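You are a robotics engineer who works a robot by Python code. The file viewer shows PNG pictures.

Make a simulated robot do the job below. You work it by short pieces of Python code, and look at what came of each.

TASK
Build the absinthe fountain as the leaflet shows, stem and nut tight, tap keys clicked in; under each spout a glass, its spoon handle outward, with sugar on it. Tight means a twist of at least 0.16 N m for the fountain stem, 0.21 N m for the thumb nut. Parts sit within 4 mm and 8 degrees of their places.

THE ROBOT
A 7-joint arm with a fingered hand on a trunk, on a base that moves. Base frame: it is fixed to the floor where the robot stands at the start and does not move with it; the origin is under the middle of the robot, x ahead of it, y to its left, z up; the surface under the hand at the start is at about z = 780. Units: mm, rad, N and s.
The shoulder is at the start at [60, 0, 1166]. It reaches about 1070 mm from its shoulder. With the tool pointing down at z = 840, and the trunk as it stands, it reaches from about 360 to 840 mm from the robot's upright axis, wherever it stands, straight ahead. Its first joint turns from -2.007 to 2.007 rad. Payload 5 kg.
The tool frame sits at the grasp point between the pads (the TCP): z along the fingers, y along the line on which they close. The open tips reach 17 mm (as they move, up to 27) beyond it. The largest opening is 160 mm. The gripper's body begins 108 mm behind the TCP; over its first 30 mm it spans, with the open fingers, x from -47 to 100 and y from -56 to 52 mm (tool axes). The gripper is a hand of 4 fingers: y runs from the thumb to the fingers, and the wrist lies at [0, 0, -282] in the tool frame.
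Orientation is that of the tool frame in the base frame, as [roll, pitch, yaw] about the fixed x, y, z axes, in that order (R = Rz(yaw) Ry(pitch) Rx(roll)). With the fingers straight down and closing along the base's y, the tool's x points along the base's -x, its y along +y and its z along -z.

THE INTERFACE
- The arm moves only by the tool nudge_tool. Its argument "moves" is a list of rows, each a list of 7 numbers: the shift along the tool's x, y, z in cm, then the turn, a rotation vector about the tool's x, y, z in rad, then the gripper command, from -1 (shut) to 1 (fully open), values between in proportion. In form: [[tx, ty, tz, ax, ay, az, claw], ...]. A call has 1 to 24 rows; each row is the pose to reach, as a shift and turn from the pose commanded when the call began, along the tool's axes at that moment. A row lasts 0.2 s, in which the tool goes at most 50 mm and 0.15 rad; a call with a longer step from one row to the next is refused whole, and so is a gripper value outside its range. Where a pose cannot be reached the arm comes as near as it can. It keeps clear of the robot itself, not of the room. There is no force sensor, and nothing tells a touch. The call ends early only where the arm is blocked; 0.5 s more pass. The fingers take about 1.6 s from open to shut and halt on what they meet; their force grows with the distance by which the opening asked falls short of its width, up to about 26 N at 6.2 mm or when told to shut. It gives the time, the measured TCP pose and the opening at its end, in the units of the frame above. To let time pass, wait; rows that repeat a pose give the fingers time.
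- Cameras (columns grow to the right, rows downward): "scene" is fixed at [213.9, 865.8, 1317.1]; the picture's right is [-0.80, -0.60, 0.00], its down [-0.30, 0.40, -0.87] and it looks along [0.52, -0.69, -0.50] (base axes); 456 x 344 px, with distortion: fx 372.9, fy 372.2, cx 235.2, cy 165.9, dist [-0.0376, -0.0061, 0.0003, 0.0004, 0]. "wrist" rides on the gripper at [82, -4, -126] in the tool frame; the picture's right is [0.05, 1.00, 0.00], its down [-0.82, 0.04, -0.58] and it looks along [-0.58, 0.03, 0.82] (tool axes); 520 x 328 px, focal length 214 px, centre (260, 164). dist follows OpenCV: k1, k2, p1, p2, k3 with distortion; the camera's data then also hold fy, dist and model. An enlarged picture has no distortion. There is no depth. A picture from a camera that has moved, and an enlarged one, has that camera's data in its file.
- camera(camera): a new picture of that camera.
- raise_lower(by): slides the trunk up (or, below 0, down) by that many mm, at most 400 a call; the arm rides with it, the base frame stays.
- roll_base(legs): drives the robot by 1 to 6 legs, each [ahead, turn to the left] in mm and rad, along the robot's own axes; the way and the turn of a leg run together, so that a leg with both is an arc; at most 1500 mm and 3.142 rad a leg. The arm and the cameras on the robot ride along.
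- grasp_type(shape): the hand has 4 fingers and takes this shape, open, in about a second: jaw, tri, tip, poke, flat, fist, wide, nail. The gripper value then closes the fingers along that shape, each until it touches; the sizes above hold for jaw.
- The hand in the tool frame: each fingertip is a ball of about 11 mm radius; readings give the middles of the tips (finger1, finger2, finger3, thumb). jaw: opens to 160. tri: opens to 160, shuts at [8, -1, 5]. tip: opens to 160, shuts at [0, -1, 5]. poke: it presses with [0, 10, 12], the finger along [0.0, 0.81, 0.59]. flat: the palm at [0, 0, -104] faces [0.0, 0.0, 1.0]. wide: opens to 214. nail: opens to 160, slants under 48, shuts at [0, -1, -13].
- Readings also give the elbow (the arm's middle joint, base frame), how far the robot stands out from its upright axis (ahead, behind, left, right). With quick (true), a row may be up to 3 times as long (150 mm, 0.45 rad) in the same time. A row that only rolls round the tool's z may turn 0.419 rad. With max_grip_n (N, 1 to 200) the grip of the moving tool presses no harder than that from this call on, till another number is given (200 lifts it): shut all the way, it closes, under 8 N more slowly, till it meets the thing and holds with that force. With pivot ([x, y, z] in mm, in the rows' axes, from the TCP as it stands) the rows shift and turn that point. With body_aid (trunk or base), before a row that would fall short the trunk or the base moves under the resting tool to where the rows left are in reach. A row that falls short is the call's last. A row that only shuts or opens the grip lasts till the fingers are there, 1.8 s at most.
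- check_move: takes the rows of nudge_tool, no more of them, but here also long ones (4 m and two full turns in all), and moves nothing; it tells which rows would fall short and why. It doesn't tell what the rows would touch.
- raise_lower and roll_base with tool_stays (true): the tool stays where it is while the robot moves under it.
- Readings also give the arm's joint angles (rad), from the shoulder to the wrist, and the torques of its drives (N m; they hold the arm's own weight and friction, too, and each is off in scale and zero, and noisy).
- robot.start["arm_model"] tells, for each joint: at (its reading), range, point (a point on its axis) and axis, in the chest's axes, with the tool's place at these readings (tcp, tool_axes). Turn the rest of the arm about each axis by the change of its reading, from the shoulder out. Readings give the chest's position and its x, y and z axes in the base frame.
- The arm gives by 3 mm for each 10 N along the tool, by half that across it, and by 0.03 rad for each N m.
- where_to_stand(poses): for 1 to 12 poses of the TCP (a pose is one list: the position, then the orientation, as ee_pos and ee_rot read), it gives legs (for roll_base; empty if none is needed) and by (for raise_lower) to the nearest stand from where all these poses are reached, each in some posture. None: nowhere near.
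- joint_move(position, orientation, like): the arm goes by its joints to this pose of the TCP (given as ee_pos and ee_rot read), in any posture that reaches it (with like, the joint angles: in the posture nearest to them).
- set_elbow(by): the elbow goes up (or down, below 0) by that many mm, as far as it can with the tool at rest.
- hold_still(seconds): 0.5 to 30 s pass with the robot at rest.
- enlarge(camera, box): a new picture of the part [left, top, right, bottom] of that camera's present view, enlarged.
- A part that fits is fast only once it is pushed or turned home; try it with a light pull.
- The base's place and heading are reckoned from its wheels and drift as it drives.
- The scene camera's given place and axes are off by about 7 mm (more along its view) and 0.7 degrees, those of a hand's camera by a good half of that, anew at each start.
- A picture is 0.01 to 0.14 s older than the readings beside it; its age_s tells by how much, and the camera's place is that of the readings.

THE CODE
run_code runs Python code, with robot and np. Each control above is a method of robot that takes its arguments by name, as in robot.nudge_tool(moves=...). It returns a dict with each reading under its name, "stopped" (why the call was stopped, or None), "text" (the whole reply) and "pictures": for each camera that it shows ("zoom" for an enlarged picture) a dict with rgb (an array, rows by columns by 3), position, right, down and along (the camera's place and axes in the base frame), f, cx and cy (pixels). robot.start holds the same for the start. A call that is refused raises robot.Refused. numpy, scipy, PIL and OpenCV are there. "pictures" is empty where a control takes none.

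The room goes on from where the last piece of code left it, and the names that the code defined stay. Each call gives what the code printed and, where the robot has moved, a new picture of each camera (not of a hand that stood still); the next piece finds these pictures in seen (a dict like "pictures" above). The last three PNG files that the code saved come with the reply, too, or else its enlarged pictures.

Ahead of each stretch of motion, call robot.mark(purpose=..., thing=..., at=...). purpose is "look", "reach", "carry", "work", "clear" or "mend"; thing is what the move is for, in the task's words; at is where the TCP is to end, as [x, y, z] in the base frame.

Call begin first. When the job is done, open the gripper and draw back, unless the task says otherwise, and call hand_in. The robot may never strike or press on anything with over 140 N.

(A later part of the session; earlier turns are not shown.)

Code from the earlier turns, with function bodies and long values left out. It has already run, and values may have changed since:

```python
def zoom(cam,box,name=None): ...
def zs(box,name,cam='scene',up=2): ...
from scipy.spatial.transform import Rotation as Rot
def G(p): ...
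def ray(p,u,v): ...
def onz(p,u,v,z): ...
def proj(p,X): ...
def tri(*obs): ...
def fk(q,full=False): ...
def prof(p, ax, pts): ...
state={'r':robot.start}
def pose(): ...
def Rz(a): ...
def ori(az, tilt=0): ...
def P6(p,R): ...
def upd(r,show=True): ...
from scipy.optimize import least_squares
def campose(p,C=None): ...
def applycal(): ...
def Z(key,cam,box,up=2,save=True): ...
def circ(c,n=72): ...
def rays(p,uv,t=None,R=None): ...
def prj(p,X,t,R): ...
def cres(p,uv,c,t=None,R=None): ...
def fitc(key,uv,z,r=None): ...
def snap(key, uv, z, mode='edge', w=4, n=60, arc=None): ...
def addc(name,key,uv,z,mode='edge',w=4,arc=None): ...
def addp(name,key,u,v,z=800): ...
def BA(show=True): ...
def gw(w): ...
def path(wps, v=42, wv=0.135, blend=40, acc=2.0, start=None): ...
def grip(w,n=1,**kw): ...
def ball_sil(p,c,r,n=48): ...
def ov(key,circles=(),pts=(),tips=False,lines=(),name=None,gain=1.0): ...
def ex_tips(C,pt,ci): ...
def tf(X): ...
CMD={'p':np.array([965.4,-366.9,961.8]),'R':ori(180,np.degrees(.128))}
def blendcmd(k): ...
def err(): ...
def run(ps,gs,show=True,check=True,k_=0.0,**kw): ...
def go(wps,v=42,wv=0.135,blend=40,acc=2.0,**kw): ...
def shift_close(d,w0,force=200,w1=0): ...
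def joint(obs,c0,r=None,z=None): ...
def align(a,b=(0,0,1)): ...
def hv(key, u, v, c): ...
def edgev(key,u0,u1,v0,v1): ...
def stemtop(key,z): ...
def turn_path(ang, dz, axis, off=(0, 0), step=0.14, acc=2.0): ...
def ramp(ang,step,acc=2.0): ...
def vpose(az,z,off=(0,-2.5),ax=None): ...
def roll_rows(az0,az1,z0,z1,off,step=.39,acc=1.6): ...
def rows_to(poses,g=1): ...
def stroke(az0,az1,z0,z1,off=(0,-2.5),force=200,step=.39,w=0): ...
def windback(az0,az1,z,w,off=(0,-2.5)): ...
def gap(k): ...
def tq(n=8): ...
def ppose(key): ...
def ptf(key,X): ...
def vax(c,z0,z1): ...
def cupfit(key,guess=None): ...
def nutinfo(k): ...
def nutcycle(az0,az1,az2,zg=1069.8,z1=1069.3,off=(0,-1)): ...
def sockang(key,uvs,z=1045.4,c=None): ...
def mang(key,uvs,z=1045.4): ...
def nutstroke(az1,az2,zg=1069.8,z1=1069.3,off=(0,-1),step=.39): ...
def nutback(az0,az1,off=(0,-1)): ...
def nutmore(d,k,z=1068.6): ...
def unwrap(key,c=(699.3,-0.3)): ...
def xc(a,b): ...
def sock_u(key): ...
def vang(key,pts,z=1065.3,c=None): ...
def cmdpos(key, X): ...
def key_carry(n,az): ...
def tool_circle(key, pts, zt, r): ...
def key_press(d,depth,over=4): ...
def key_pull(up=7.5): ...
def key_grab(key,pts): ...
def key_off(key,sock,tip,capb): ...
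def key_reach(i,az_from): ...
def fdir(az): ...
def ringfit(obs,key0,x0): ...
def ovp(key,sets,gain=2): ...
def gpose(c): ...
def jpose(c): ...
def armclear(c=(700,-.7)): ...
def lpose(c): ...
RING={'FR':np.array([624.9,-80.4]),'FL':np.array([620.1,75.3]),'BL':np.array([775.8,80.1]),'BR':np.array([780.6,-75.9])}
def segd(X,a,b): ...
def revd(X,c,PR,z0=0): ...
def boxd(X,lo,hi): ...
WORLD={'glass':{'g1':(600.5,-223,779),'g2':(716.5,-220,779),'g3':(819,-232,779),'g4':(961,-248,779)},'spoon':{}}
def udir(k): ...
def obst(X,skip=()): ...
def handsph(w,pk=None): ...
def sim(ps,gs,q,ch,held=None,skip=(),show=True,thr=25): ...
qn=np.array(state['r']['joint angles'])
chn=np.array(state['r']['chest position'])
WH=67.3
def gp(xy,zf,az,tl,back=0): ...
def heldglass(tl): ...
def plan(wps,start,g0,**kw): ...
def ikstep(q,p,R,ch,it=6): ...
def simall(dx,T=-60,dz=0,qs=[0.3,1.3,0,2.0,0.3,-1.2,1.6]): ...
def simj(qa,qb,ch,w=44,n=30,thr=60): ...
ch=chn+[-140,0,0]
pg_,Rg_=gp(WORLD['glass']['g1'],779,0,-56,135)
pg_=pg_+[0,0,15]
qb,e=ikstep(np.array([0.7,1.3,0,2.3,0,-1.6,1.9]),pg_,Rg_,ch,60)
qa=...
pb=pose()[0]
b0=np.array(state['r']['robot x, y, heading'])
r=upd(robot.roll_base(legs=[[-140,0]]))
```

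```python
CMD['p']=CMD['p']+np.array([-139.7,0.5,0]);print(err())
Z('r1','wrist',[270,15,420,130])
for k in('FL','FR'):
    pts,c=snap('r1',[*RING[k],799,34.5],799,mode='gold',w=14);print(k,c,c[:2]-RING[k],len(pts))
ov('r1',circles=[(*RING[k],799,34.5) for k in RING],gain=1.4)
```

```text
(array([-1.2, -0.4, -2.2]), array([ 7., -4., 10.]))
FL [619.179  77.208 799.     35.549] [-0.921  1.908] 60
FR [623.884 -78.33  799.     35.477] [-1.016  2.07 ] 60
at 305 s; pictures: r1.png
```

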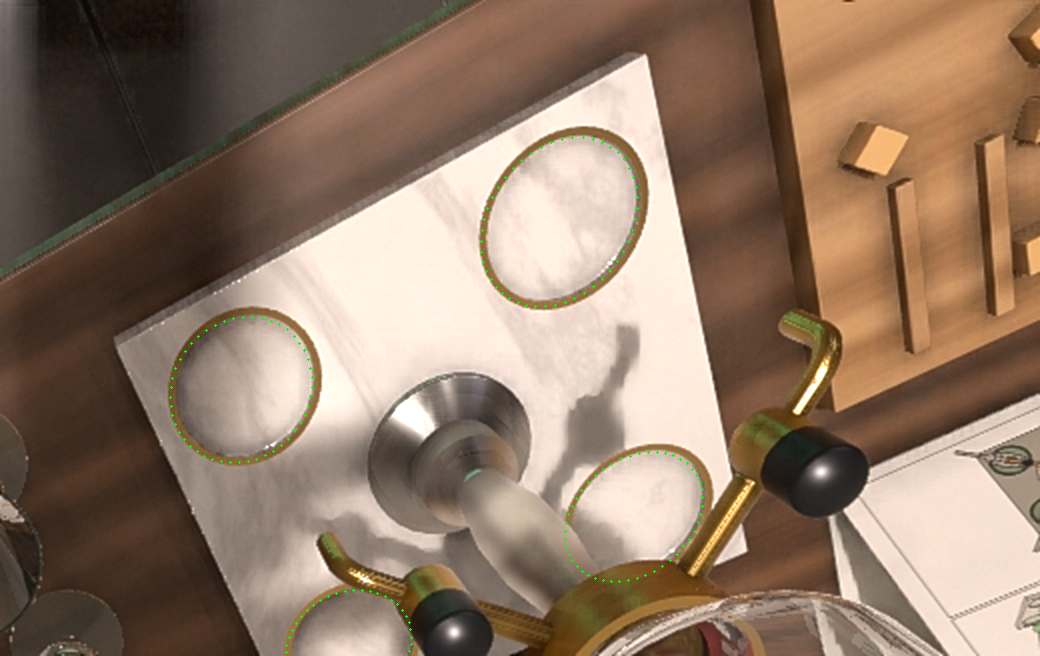

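```python
T=-56
def cur(): return np.array(state['r']['joint angles']),np.array(state['r']['chest position'])
def jmove(p,R,qlike):
    r=upd(robot.joint_move(position=[float(x) for x in p],orientation=Rot.from_matrix(R).as_euler('xyz').tolist(),like=[float(x) for x in qlike]));CMD['p'],CMD['R']=np.array(p,float),R;print(' err',*err());return r
qn,chn=cur()
pg_,Rg_=gp(WORLD['glass']['g1'],779,0,T,125);pg_=pg_+[0,0,22]
qb,e=ikstep(np.array([0.7,1.3,0,2.3,0,-1.6,1.9]),pg_,Rg_,chn,60);print(pg_,qb.round(2),e);_=simj(qn,qb,chn,w=62,thr=100)
robot.mark(purpose='reach',thing='glass',at=pg_.tolist())
jmove(pg_,Rg_,qb)
Z('a1','wrist',[170,60,350,260]);ov('a1',circles=[(600.5,-223,914,38),(600.5,-223,779,32),(600.5,-223,845.5,14)],gain=1.4)
```

```text
[ 492.725 -224.5    940.995] [ 1.04  1.07 -0.06  2.46 -0.51 -1.46  1.66] 2.1693637682038833e-09
dev 146.0 zmin 932.0 {'fountain': (90, np.float64(0.07)), 'g1': (56, np.float64(0.9))}
t 311.3 stop None pos [ 493.2 -224.6  940.4] rot [-3.14, -0.974, 0.001] w 60.8 
 q [1.084, 1.059, -0.037, 2.459, -0.543, -1.421, 1.632] tq [-0.38, -19.17, 0.9, 1.48, -0.49, -1.43, 0.07] 
 tips [[30.3, 123.5, -14.4], [0.0, 41.4, 5.7], [-30.3, 125.3, -15.3], [0.1, -42.8, 4.0]] elbow [319.8, -318.9, 1481.4] chest [94.2, -1.3, 1325.7] base [91.9, -4.9, 0.0] out [423.0, 302.0, 345.0, 399.0]
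 err [ 0.5 -0.1 -0.6] [1. 3. 2.]
at 311 s; pictures: scene, wrist, a1.png
```

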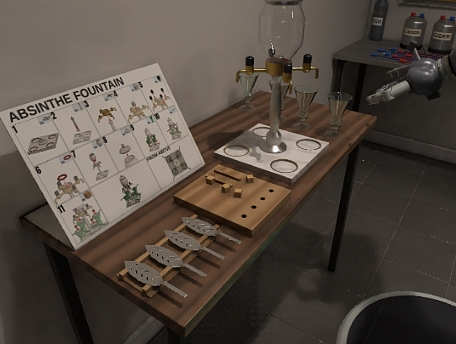

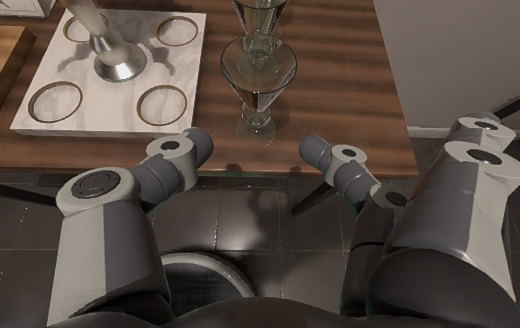

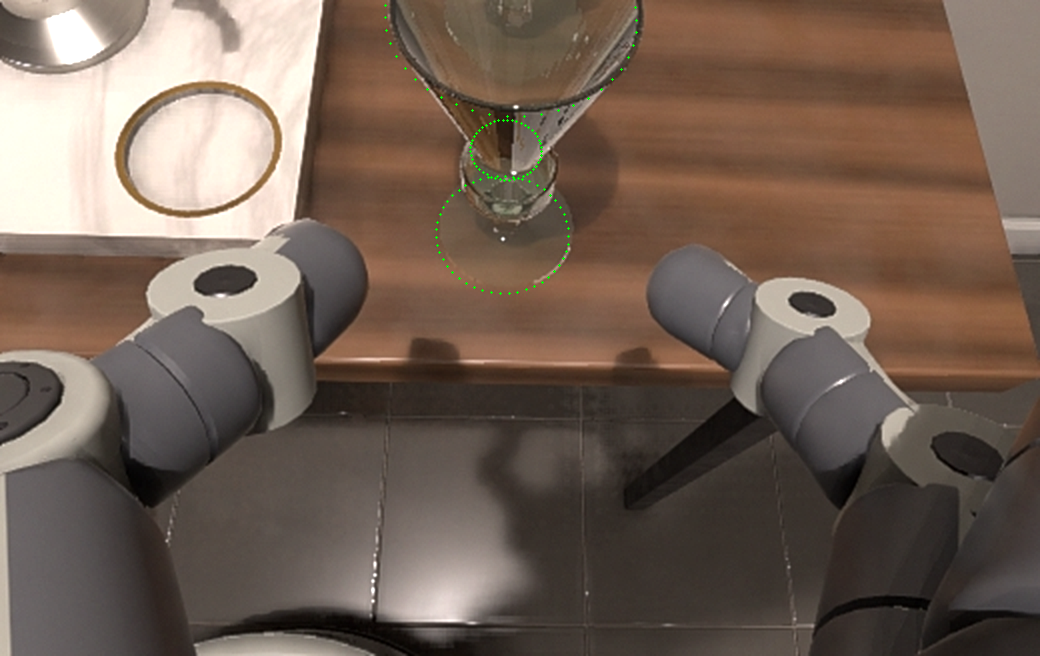

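```python
Z('a2','wrist',[200,25,320,155]);Z('a3','wrist',[10,5,215,135])
pts,c=snap('a2',[602,-224,914,37.5],914,mode='dark',w=14);print('rim',c,len(pts))
for z in (911,912.5,914,915.5): print(z,fitc('a2',pts,z))
ov('a2',circles=[c,(*c[:2],779,32),(*c[:2],827,20)],gain=1.5)
for k in('FL','FR','BR'):
    pts,cc=snap('a3',[*RING[k],799,35.5],799,mode='gold',w=12);print(k,cc,cc[:2]-RING[k],len(pts))
ov('a3',circles=[(*RING[k],799,35.5) for k in RING],gain=1.2)
```

```text
rim [ 602.934 -224.428  914.      38.325] 42
911 [ 606.042 -224.437  911.      39.027]
912.5 [ 604.488 -224.433  912.5     38.676]
914 [ 602.934 -224.428  914.      38.325]
915.5 [ 601.38  -224.423  915.5     37.973]
FL [622.138  75.221 799.     35.645] [ 2.038 -0.079] 60
FR [626.42  -80.756 799.     35.685] [ 1.52  -0.356] 60
BR [782.575 -76.601 799.     35.617] [ 1.975 -0.701] 60
at 311 s; pictures: a2.png, a3.png
```

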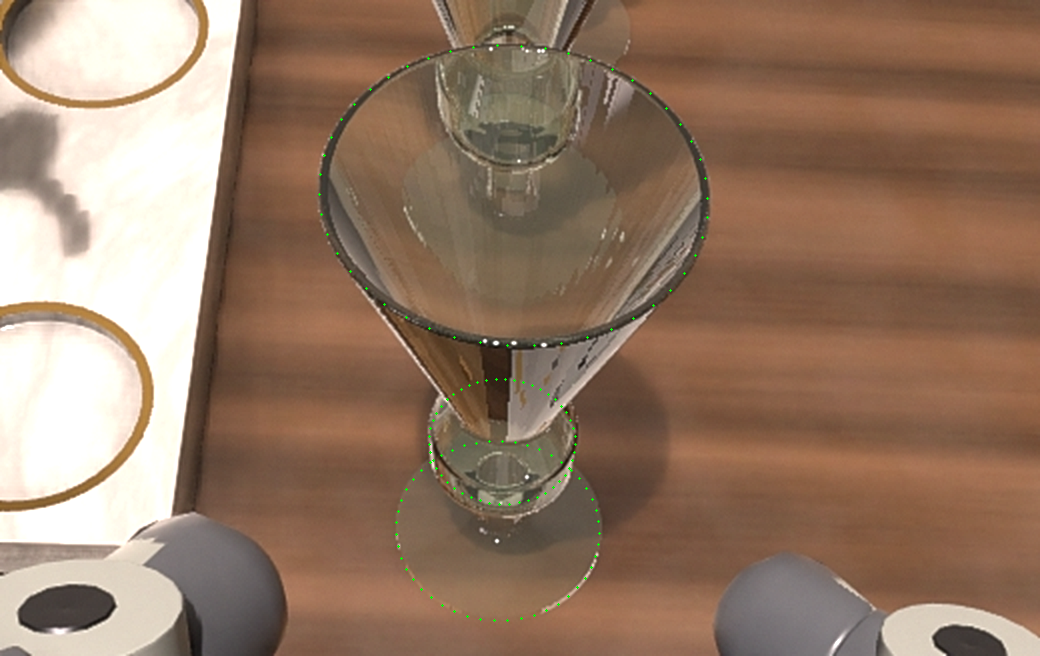

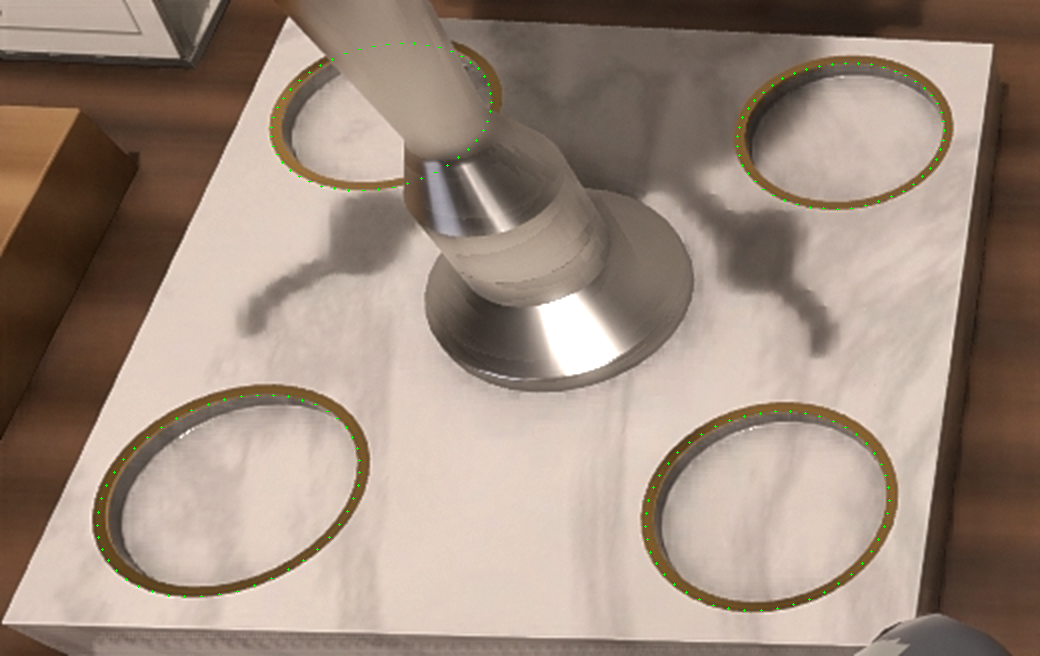

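```python
g1=cmdpos('a2',c)[:2];print(g1);g1=np.array([602.6,-224.3])
robot.mark(purpose='reach',thing='glass',at=gp(g1,779,0,T)[0].tolist())
go([(*gp(g1,779,0,T,55),58),(*gp(g1,779,0,T),46)],v=32,blend=20)
def glassfit(key,c0,zf,show=True):
    Z(key,'wrist',[160,0,360,260])
    pts,c=snap(key,[*c0,zf+135,38.3],zf+135,mode='dark',w=14);c=fitc(key,pts,zf+135,r=38.3)
    if show: ov(key,circles=[c,(*c[:2],c[2]-135,32),(*c[:2],c[2]-68.5,14)],tips=True,gain=1.5)
    w=np.array([c[0],c[1],c[2]-135+WH]);print('rim',c,len(pts),'waist in tool',ptf(key,w));return c,ptf(key,w)
c,wt=glassfit('a4',g1,779);Z('a4s','scene',[300,75,400,150])
```

```text
[ 602.822 -223.539]
t 313.2 stop None pos [ 597.9 -225.5  848.2] rot [-3.14, -0.974, 0.001] w 46.2 
 q [0.951, 1.297, 0.103, 2.138, -0.382, -1.293, 1.606] tq [-0.98, -22.35, 2.83, 0.98, -0.4, -1.37, 0.05] 
 tips [[29.9, 122.7, -12.3], [-0.2, 33.6, 5.2], [-30.1, 124.1, -15.8], [0.6, -35.3, 4.0]] elbow [382.6, -310.3, 1395.5] chest [93.9, -1.2, 1324.7] base [91.9, -4.9, 0.0] out [529.0, 302.0, 345.0, 394.0]
 err [-0.6  0.3 -0.9] [1. 3. 2.]
rim [ 604.055 -223.973  913.51    38.3  ] 40 waist in tool [ 0.441 -2.87   7.517]
at 313 s; pictures: scene, wrist, a4.png, a4s.png
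```

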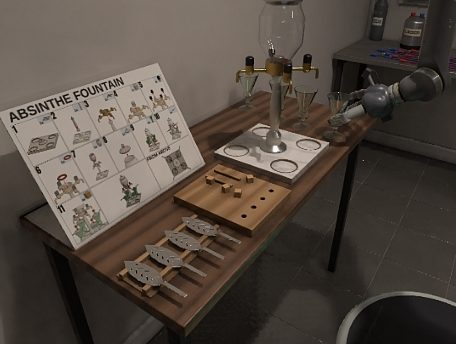

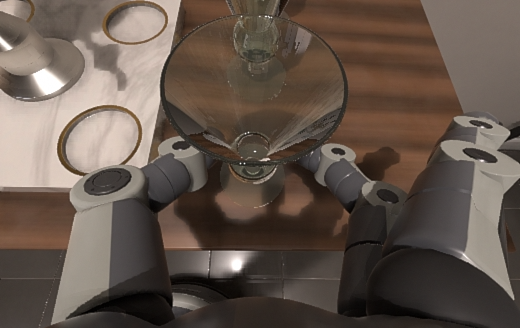

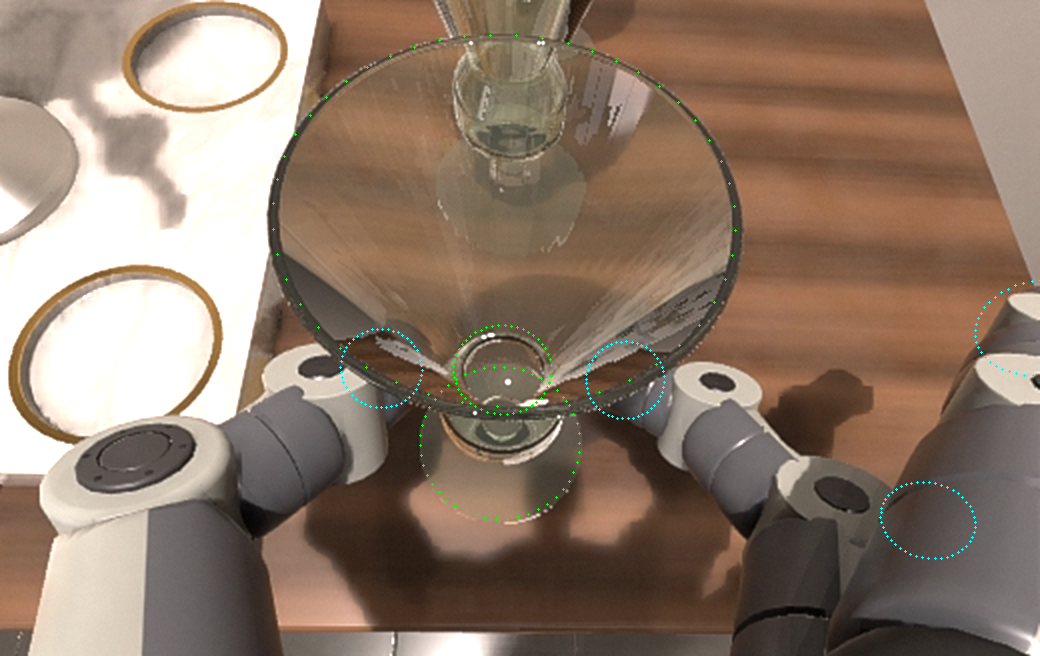

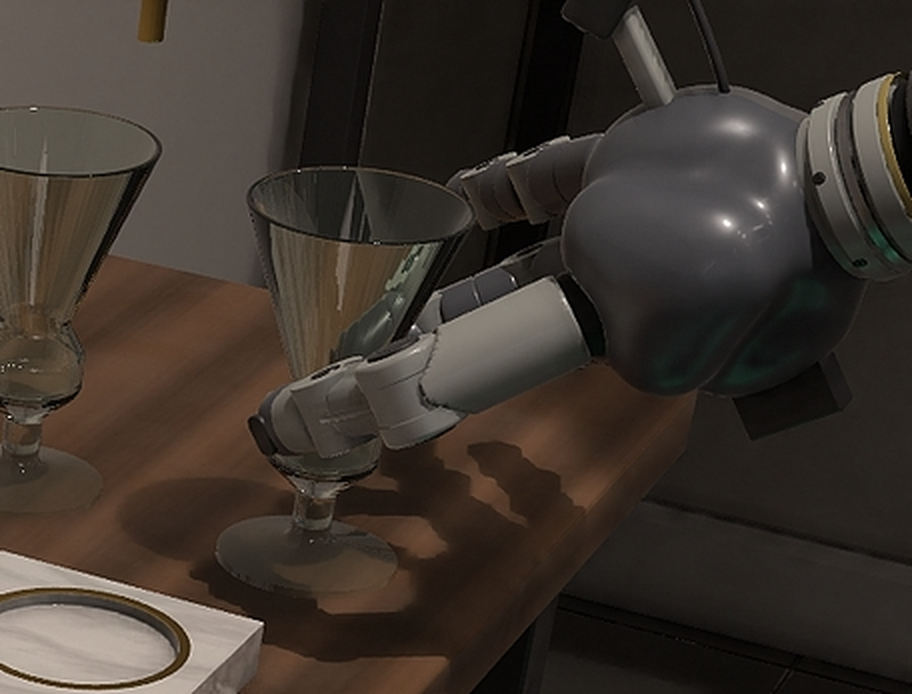

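```python
_hs=handsph
def handsph(w,pk=None): return np.r_[_hs(w),[[-52,0,-165,16],[-52,0,-185,16]]]
def tclose(dt,w0,force):
    p=CMD['p']+CMD['R']@np.array(dt,float);return run([(p,CMD['R'])]*3,[gw(w0),gw(w0-2),-1],max_grip_n=force)
tclose([0.2,-1.6,2.2],38,13)
c,wt=glassfit('a5',c[:2],779);Z('a5s','scene',[300,75,400,150])
```

```text
t 314.9 stop None pos [ 600.9 -224.4  848. ] rot [-3.14, -0.976, 0.004] w 27.5 
 q [0.939, 1.299, 0.101, 2.135, -0.372, -1.299, 1.611] tq [-0.12, -21.88, 1.56, 1.4, -0.33, -1.27, -0.07] 
 tips [[30.7, 111.1, -3.3], [0.2, 20.8, 5.5], [-30.1, 111.8, -4.0], [0.0, -26.3, 2.5]] elbow [385.7, -308.1, 1393.2] chest [93.9, -1.2, 1324.5] base [91.9, -4.9, 0.0] out [539.0, 302.0, 345.0, 391.0]
 err [ 0.5 -0.2 -0. ] [1. 1. 5.]
rim [ 605.014 -223.604  912.975   38.3  ] 38 waist in tool [-0.356 -1.923  4.518]
at 315 s; pictures: scene, wrist, a5.png, a5s.png
```

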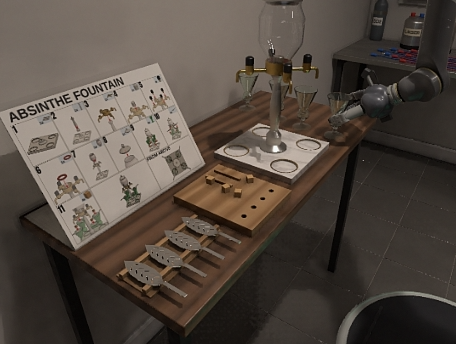

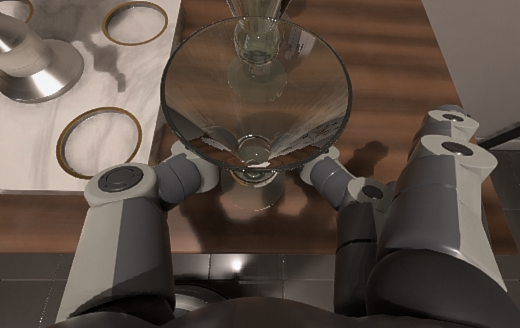

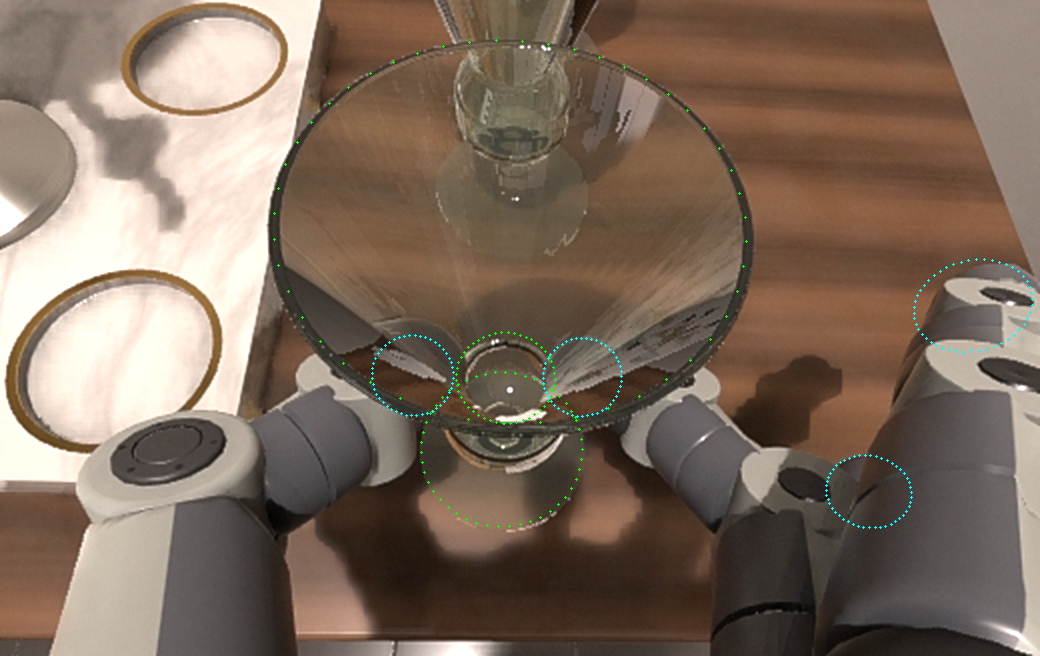

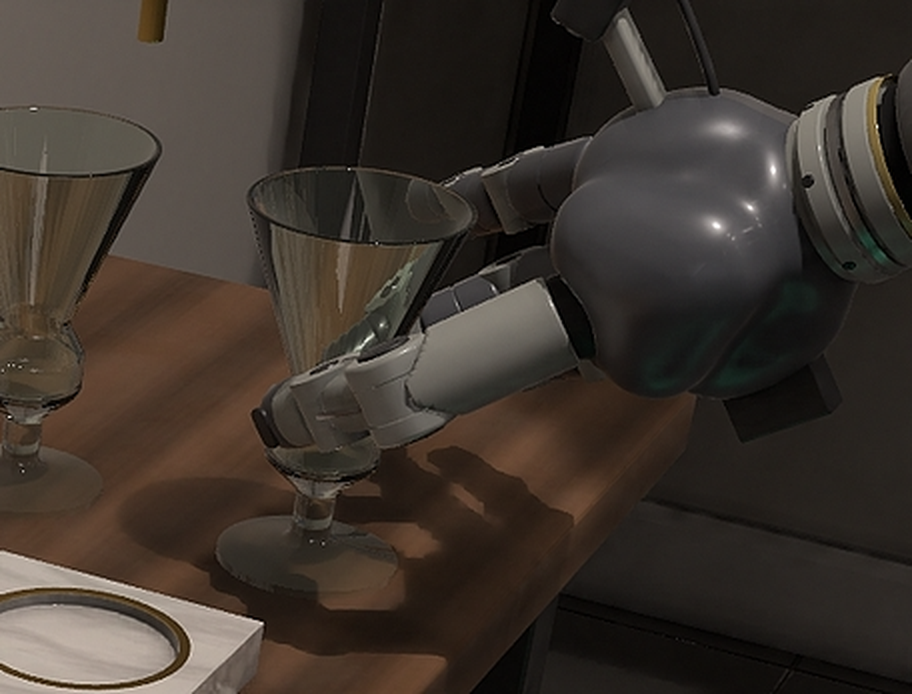

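```python
robot.mark(purpose='carry',thing='glass',at=gp(RING['BL'],795,-85,T)[0].tolist())
p0=CMD['p'].copy();R=CMD['R']
run([(p0+[0,0,z],R) for z in(2,12,28,40)],[-1]*4)
c,wt=glassfit('a6',c[:2],819);Z('a6s','scene',[300,65,400,140]);ov('a6s',circles=[c,(*c[:2],c[2]-135,32)],gain=1.4)
```

```text
t 316.2 stop None pos [ 600.6 -225.6  887.4] rot [-3.14, -0.973, 0.003] w 24.9 
 q [0.948, 1.185, 0.113, 2.222, -0.38, -1.269, 1.616] tq [-0.22, -22.38, 3.01, -0.08, -0.57, -2.0, 0.1] 
 tips [[29.7, 97.5, 3.3], [0.1, 21.5, 6.0], [-29.9, 95.0, 3.3], [-0.6, -25.0, 3.8]] elbow [377.7, -299.2, 1434.3] chest [94.3, -1.2, 1324.4] base [91.9, -4.9, 0.0] out [544.0, 302.0, 345.0, 384.0]
 err [ 0.2 -1.4 -0.6] [1. 4. 4.]
rim [ 604.088 -225.098  952.193   38.3  ] 34 waist in tool [-1.332 -0.676  4.995]
at 316 s; pictures: scene, wrist, a6.png, a6s.png
```

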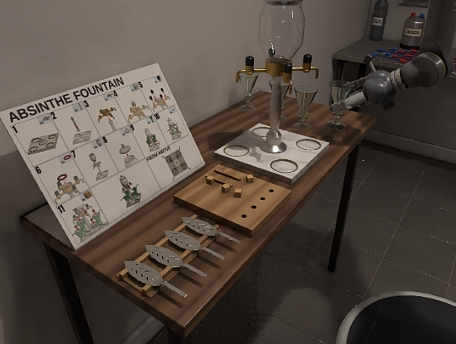

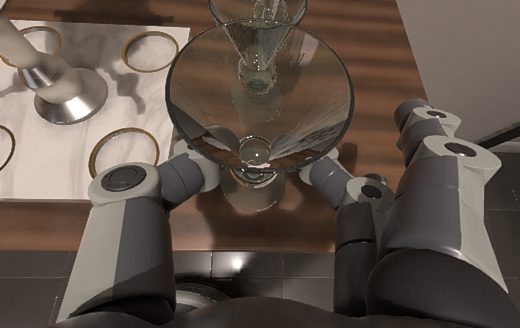

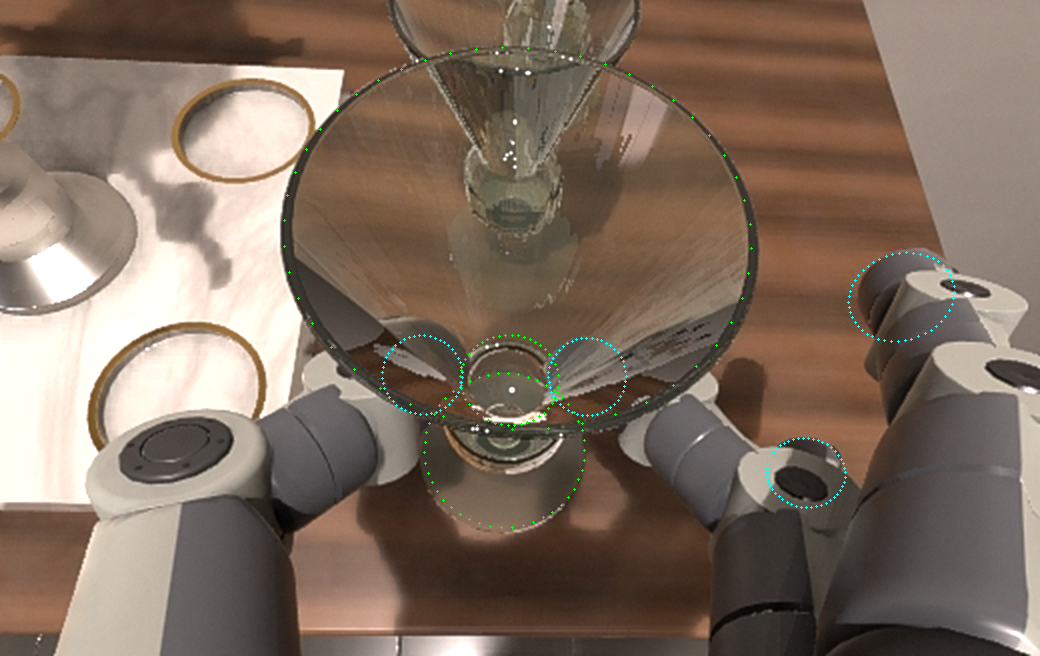

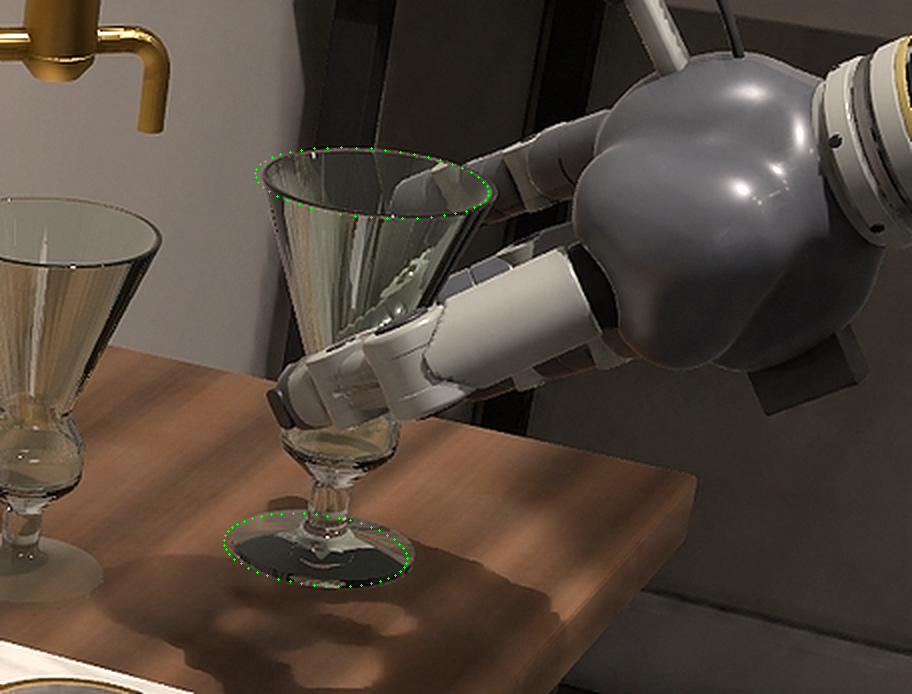

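```python
def safe_go(wps,held=None,skip=(),minc=5,dry=False,**kw):
    pk={k:kw.pop(k) for k in('v','wv','blend','acc') if k in kw}
    ps,gs=path(wps,start=(CMD['p'],CMD['R']),**pk);q,ch=cur()
    sim(ps,gs,q,ch,held,skip,thr=25)
    if dry:
        rows=rows_to(ps[:24],gs[:24]);print(robot.check_move(moves=rows)['text']);return
    return run(ps,gs,**kw)
H=heldglass(T);WORLD['glass'].pop('g1',None)
RO=np.array([1.8,-0.4])
wps=[(*gp([603,-200],822,-18,T),None),(*gp([605,-105],823,-42,T),None),(*gp([600,60],825,-55,T),None),(*gp([690,122],825,-76,T),None),(*gp(RING['BL']+[-10,16],820,-84,T),None),(*gp(RING['BL']+RO,807,-84,T),None)]
safe_go(wps,H,('plate','table'),dry=True,v=32,wv=0.11,blend=45)
```

```text
rows 20 ikerr 0.0 limit margin [1.02 1.18 2.31 0.2  0.27 1.07 0.83] min|j6| 1.25 maxdq 0.27 
  qend [-0.41  1.52  0.17  0.91  2.57 -1.7   1.46] elbow [ 508.  158. 1303.] 
  near {}
every row is in reach
fingertips at the last pose, as now bent (base frame): [[680.0, 54.0, 900.0], [755.0, 77.0, 874.0], [680.0, 87.0, 850.0], [801.0, 83.0, 875.0]]
at 316 s; pictures: scene, wrist
```

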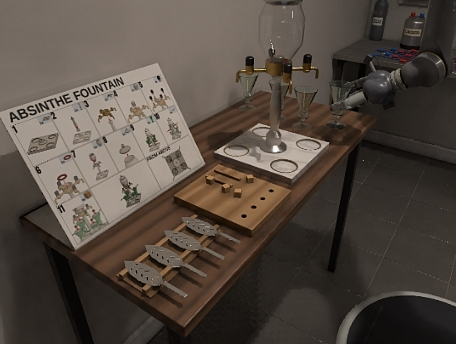

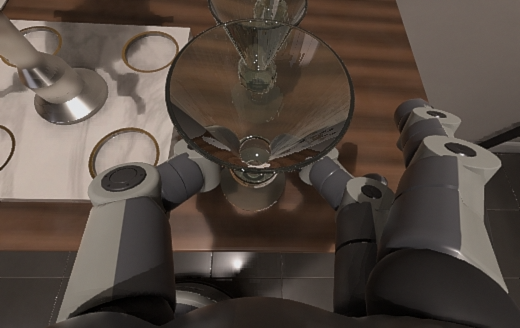

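```python
safe_go(wps,H,('plate','table'),v=32,wv=0.11,blend=45)
c,wt=glassfit('a7',RING['BL']+RO,807)
Z('a7f','wrist',[205,140,305,230]);Z('a7s','scene',[214,125,260,162])
```

```text
rows 20 ikerr 0.0 limit margin [1.02 1.18 2.31 0.2  0.27 1.07 0.83] min|j6| 1.25 maxdq 0.27 
  qend [-0.41  1.52  0.17  0.91  2.57 -1.7   1.46] elbow [ 508.  158. 1303.] 
  near {}
t 320.6 stop None pos [775.2  83.4 877. ] rot [-3.141, -0.98, -1.468] w 24.5 
 q [-0.051, 1.787, 1.084, 0.904, 1.99, -2.353, 1.826] tq [1.28, -31.92, 7.3, -2.52, -1.15, -1.84, 0.1] 
 tips [[29.9, 95.1, 5.3], [0.7, 20.0, 4.9], [-29.4, 93.1, 5.4], [-0.6, -25.0, 3.8]] elbow [525.4, 53.7, 1223.7] chest [95.1, -1.2, 1325.9] base [91.9, -4.9, 0.0] out [758.0, 302.0, 383.0, 345.0]
 err [-0.5 -0.3 -0.1] [-3. -1. -1.]
rim [775.964  81.042 940.762  38.3  ] 39 waist in tool [-2.043 -0.274  5.366]
at 321 s; pictures: scene, wrist, a7.png, a7f.png, a7s.png
```

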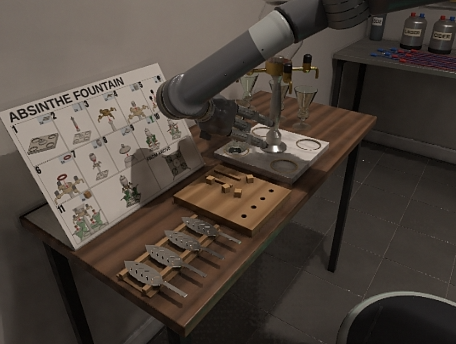

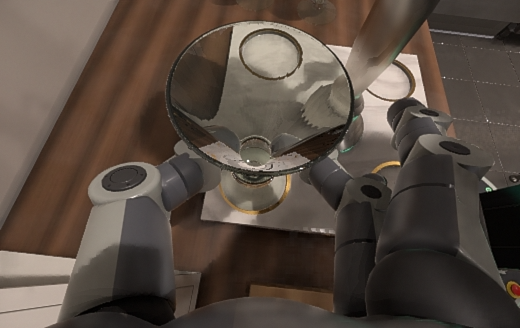

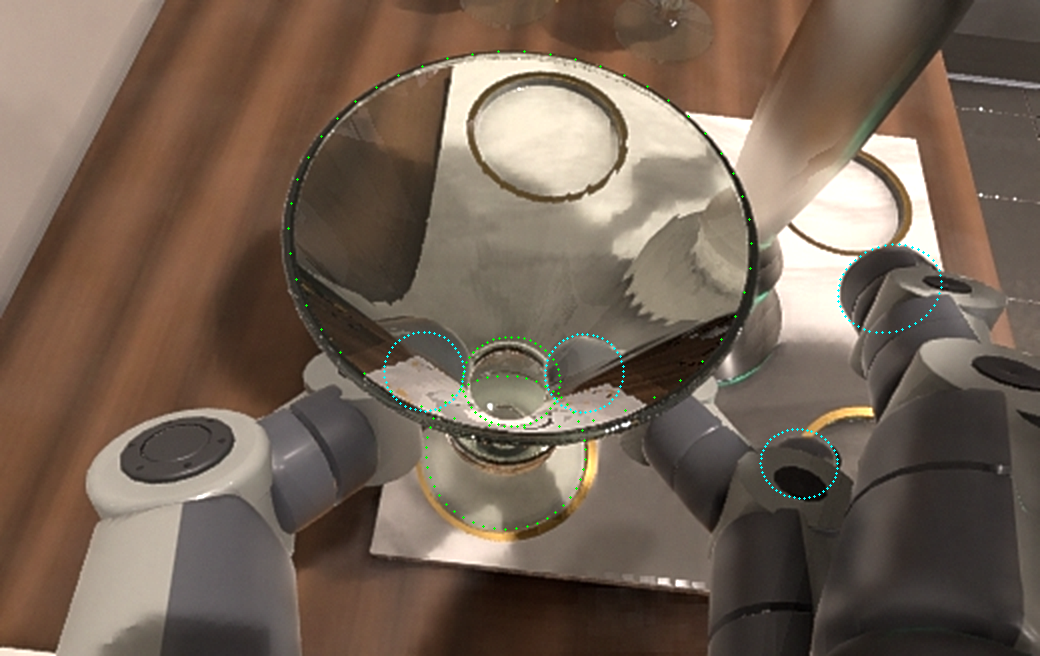

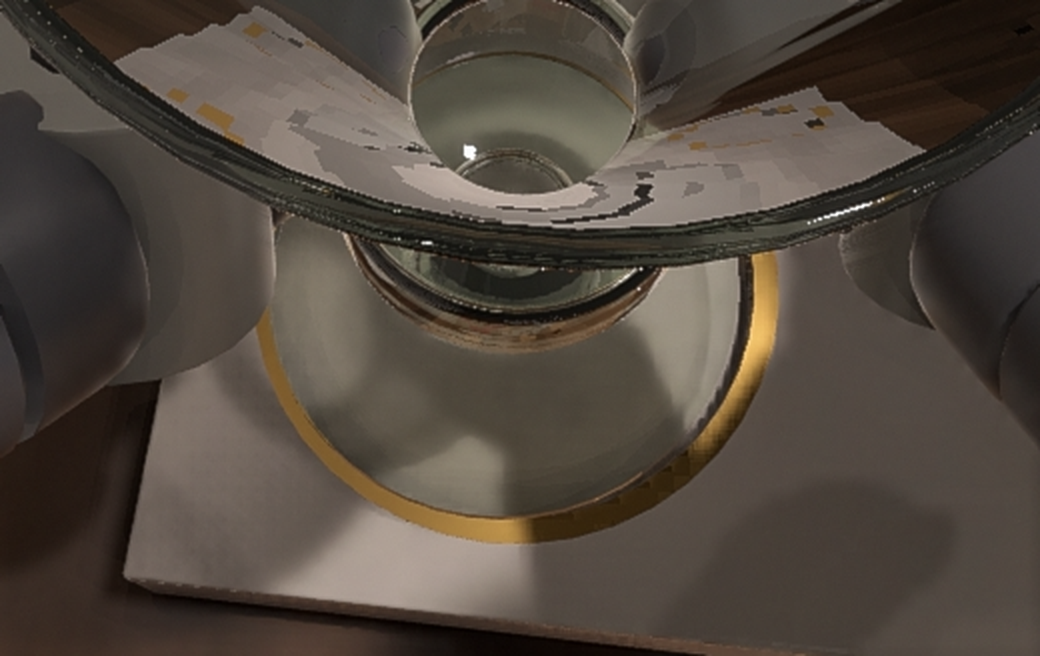

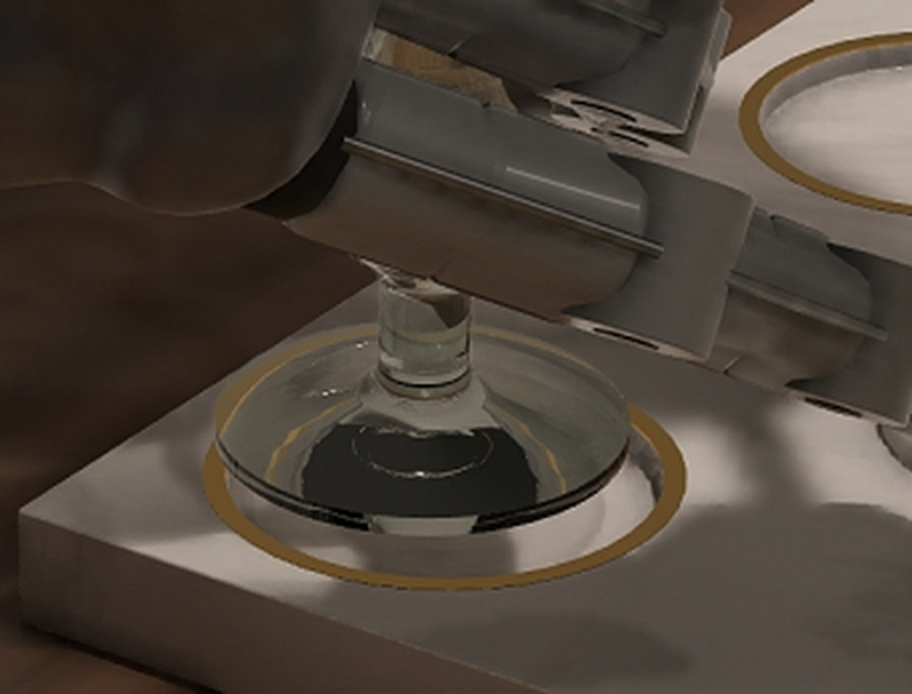

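```python
def fitfix(key,uv,z,r):
    p=G(key);c0=fitc(key,uv,z);s=least_squares(lambda c:cres(p,np.array(uv,float),[c[0],c[1],z,r]),c0[:2],loss='soft_l1');return np.array([*s.x,z,r])
pts,cr=snap('a7f',[(258,320),(290,410),(380,505),(520,543),(660,505),(750,410),(778,310)],799,w=5,arc=lambda u,v:v>330 or (u>700 and v>260));print('ring',cr,len(pts))
cf=fitc('a7f',[(272,310),(300,400),(380,482),(510,517),(640,484),(715,410),(752,300)],807,r=32);print('foot',cf)
rs=fitc('a7s',[(203,475),(687,480),(445,590),(290,561),(600,561)],799);fs=fitc('a7s',[(215,440),(631,432),(430,535),(290,512),(560,509)],807,r=32);print(rs,fs)
ov('a7f',circles=[cr,cf],gain=1.5)
```

```text
ring [775.861  79.185 799.     37.586] 27
foot [776.179  83.84  814.554  32.   ]
[774.984  79.84  799.     37.5  ] [774.583  86.226 808.126  32.   ]
at 321 s; pictures: a7f.png
```

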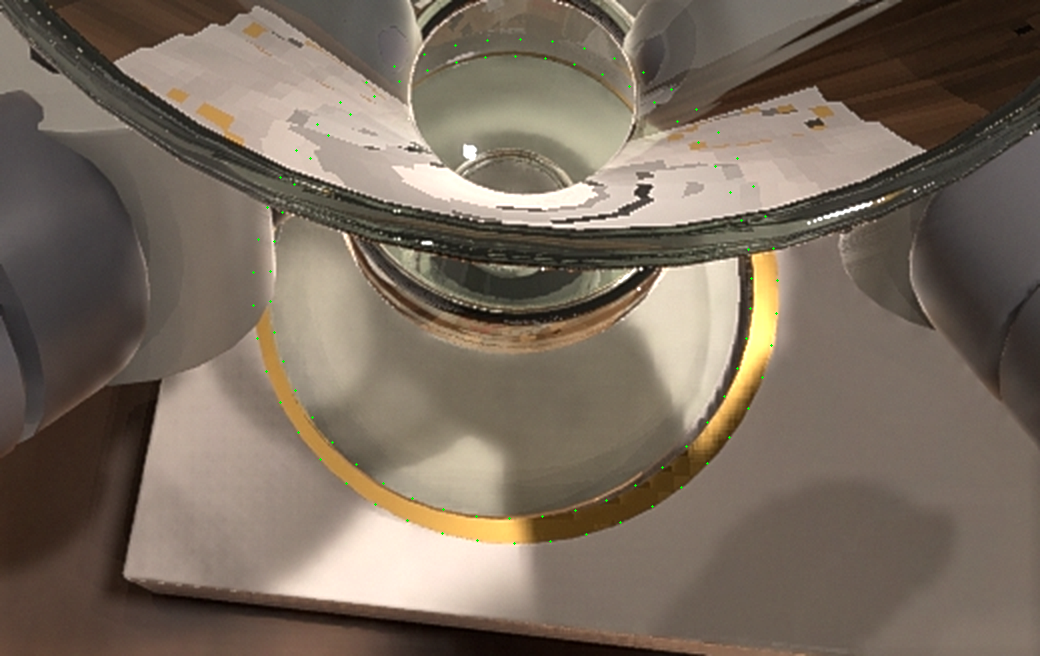

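```python
p0=CMD['p'].copy();R=CMD['R']
run([(p0+d,R) for d in([-.8,-3,-2],[-1,-4,-6])],[-1]*2)
Z('a8f','wrist',[205,140,305,230]);Z('a8s','scene',[214,125,260,162]);ov('a8f',gain=1.5);ov('a8s',gain=1.6)
```

```text
t 321.5 stop None pos [775.3  79.7 871. ] rot [-3.139, -0.978, -1.468] w 24.5 
 q [-0.042, 1.794, 1.077, 0.911, 1.972, -2.337, 1.819] tq [-0.07, -31.0, 8.38, -2.73, -1.03, -1.79, 0.02] 
 tips [[29.9, 95.1, 5.3], [0.7, 20.0, 4.9], [-29.4, 93.1, 5.4], [-0.6, -25.0, 3.8]] elbow [525.9, 50.5, 1222.2] chest [95.1, -0.9, 1325.9] base [91.9, -4.9, 0.0] out [757.0, 302.0, 378.0, 345.0]
 err [ 0.6  0.  -0.1] [-0. -2.  0.]
at 321 s; pictures: scene, wrist, a8f.png, a8s.png
```

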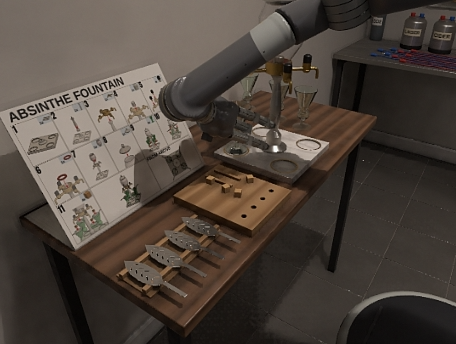

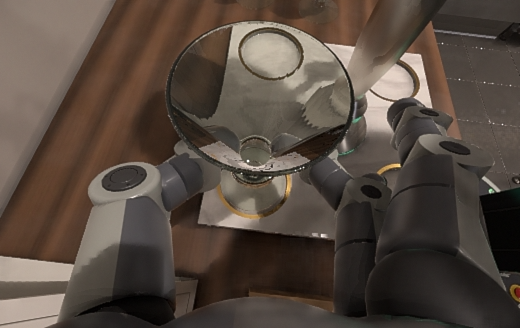

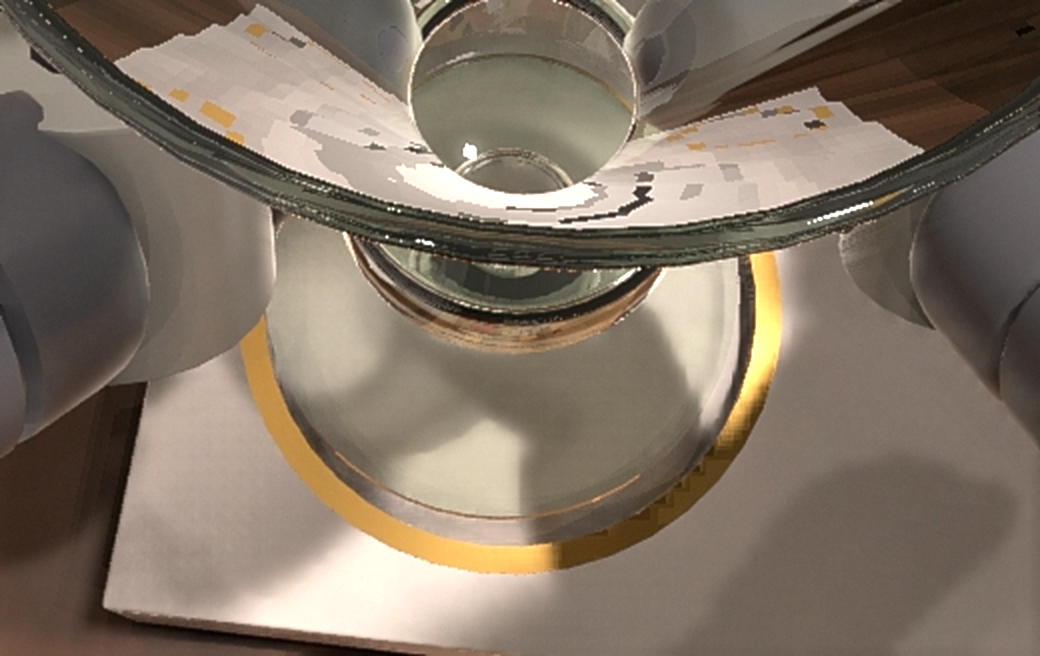

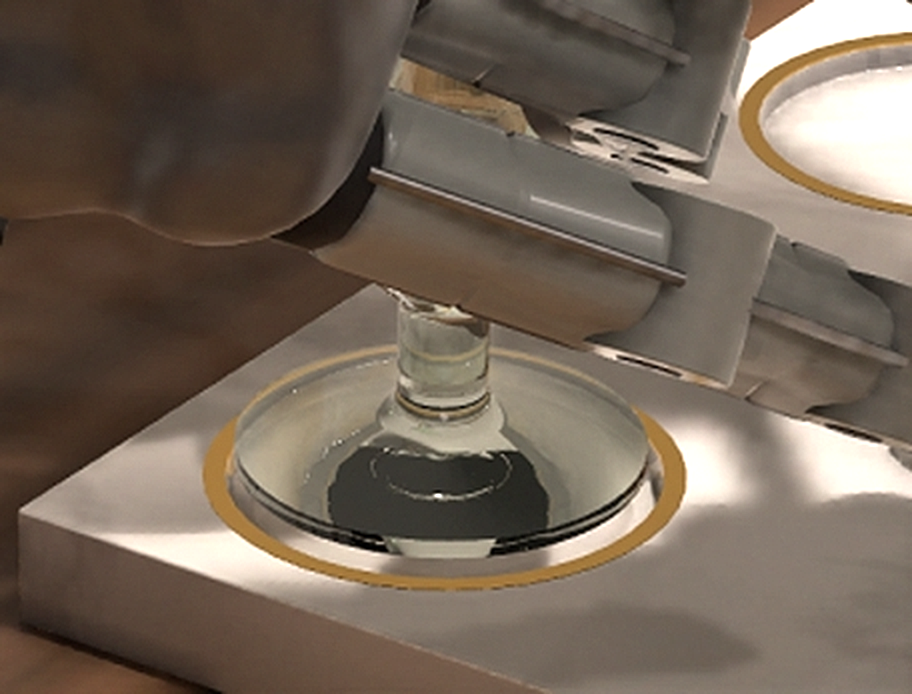

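```python
p0=CMD['p'].copy()
run([(p0+[0,0.4,z],R) for z in(-3.5,-6,-7.3)],[-1]*3)
Z('a9f','wrist',[205,140,305,230]);Z('a9s','scene',[214,125,260,162]);ov('a9f',gain=1.5);ov('a9s',gain=1.6)
```

```text
t 322.3 stop None pos [774.9  79.3 864.3] rot [-3.137, -0.981, -1.47] w 24.6 
 q [-0.052, 1.808, 1.075, 0.885, 1.955, -2.32, 1.803] tq [-0.76, -29.16, 7.8, -2.59, -0.64, -1.15, 0.09] 
 tips [[29.9, 95.1, 5.3], [0.7, 20.0, 4.9], [-29.4, 93.1, 5.4], [-0.6, -25.0, 3.8]] elbow [521.4, 54.3, 1214.9] chest [94.8, -1.1, 1325.9] base [91.9, -4.9, 0.0] out [757.0, 302.0, 378.0, 345.0]
 err [ 0.2 -0.8  0.5] [-3. -3. -0.]
at 322 s; pictures: scene, wrist, a9f.png, a9s.png
```

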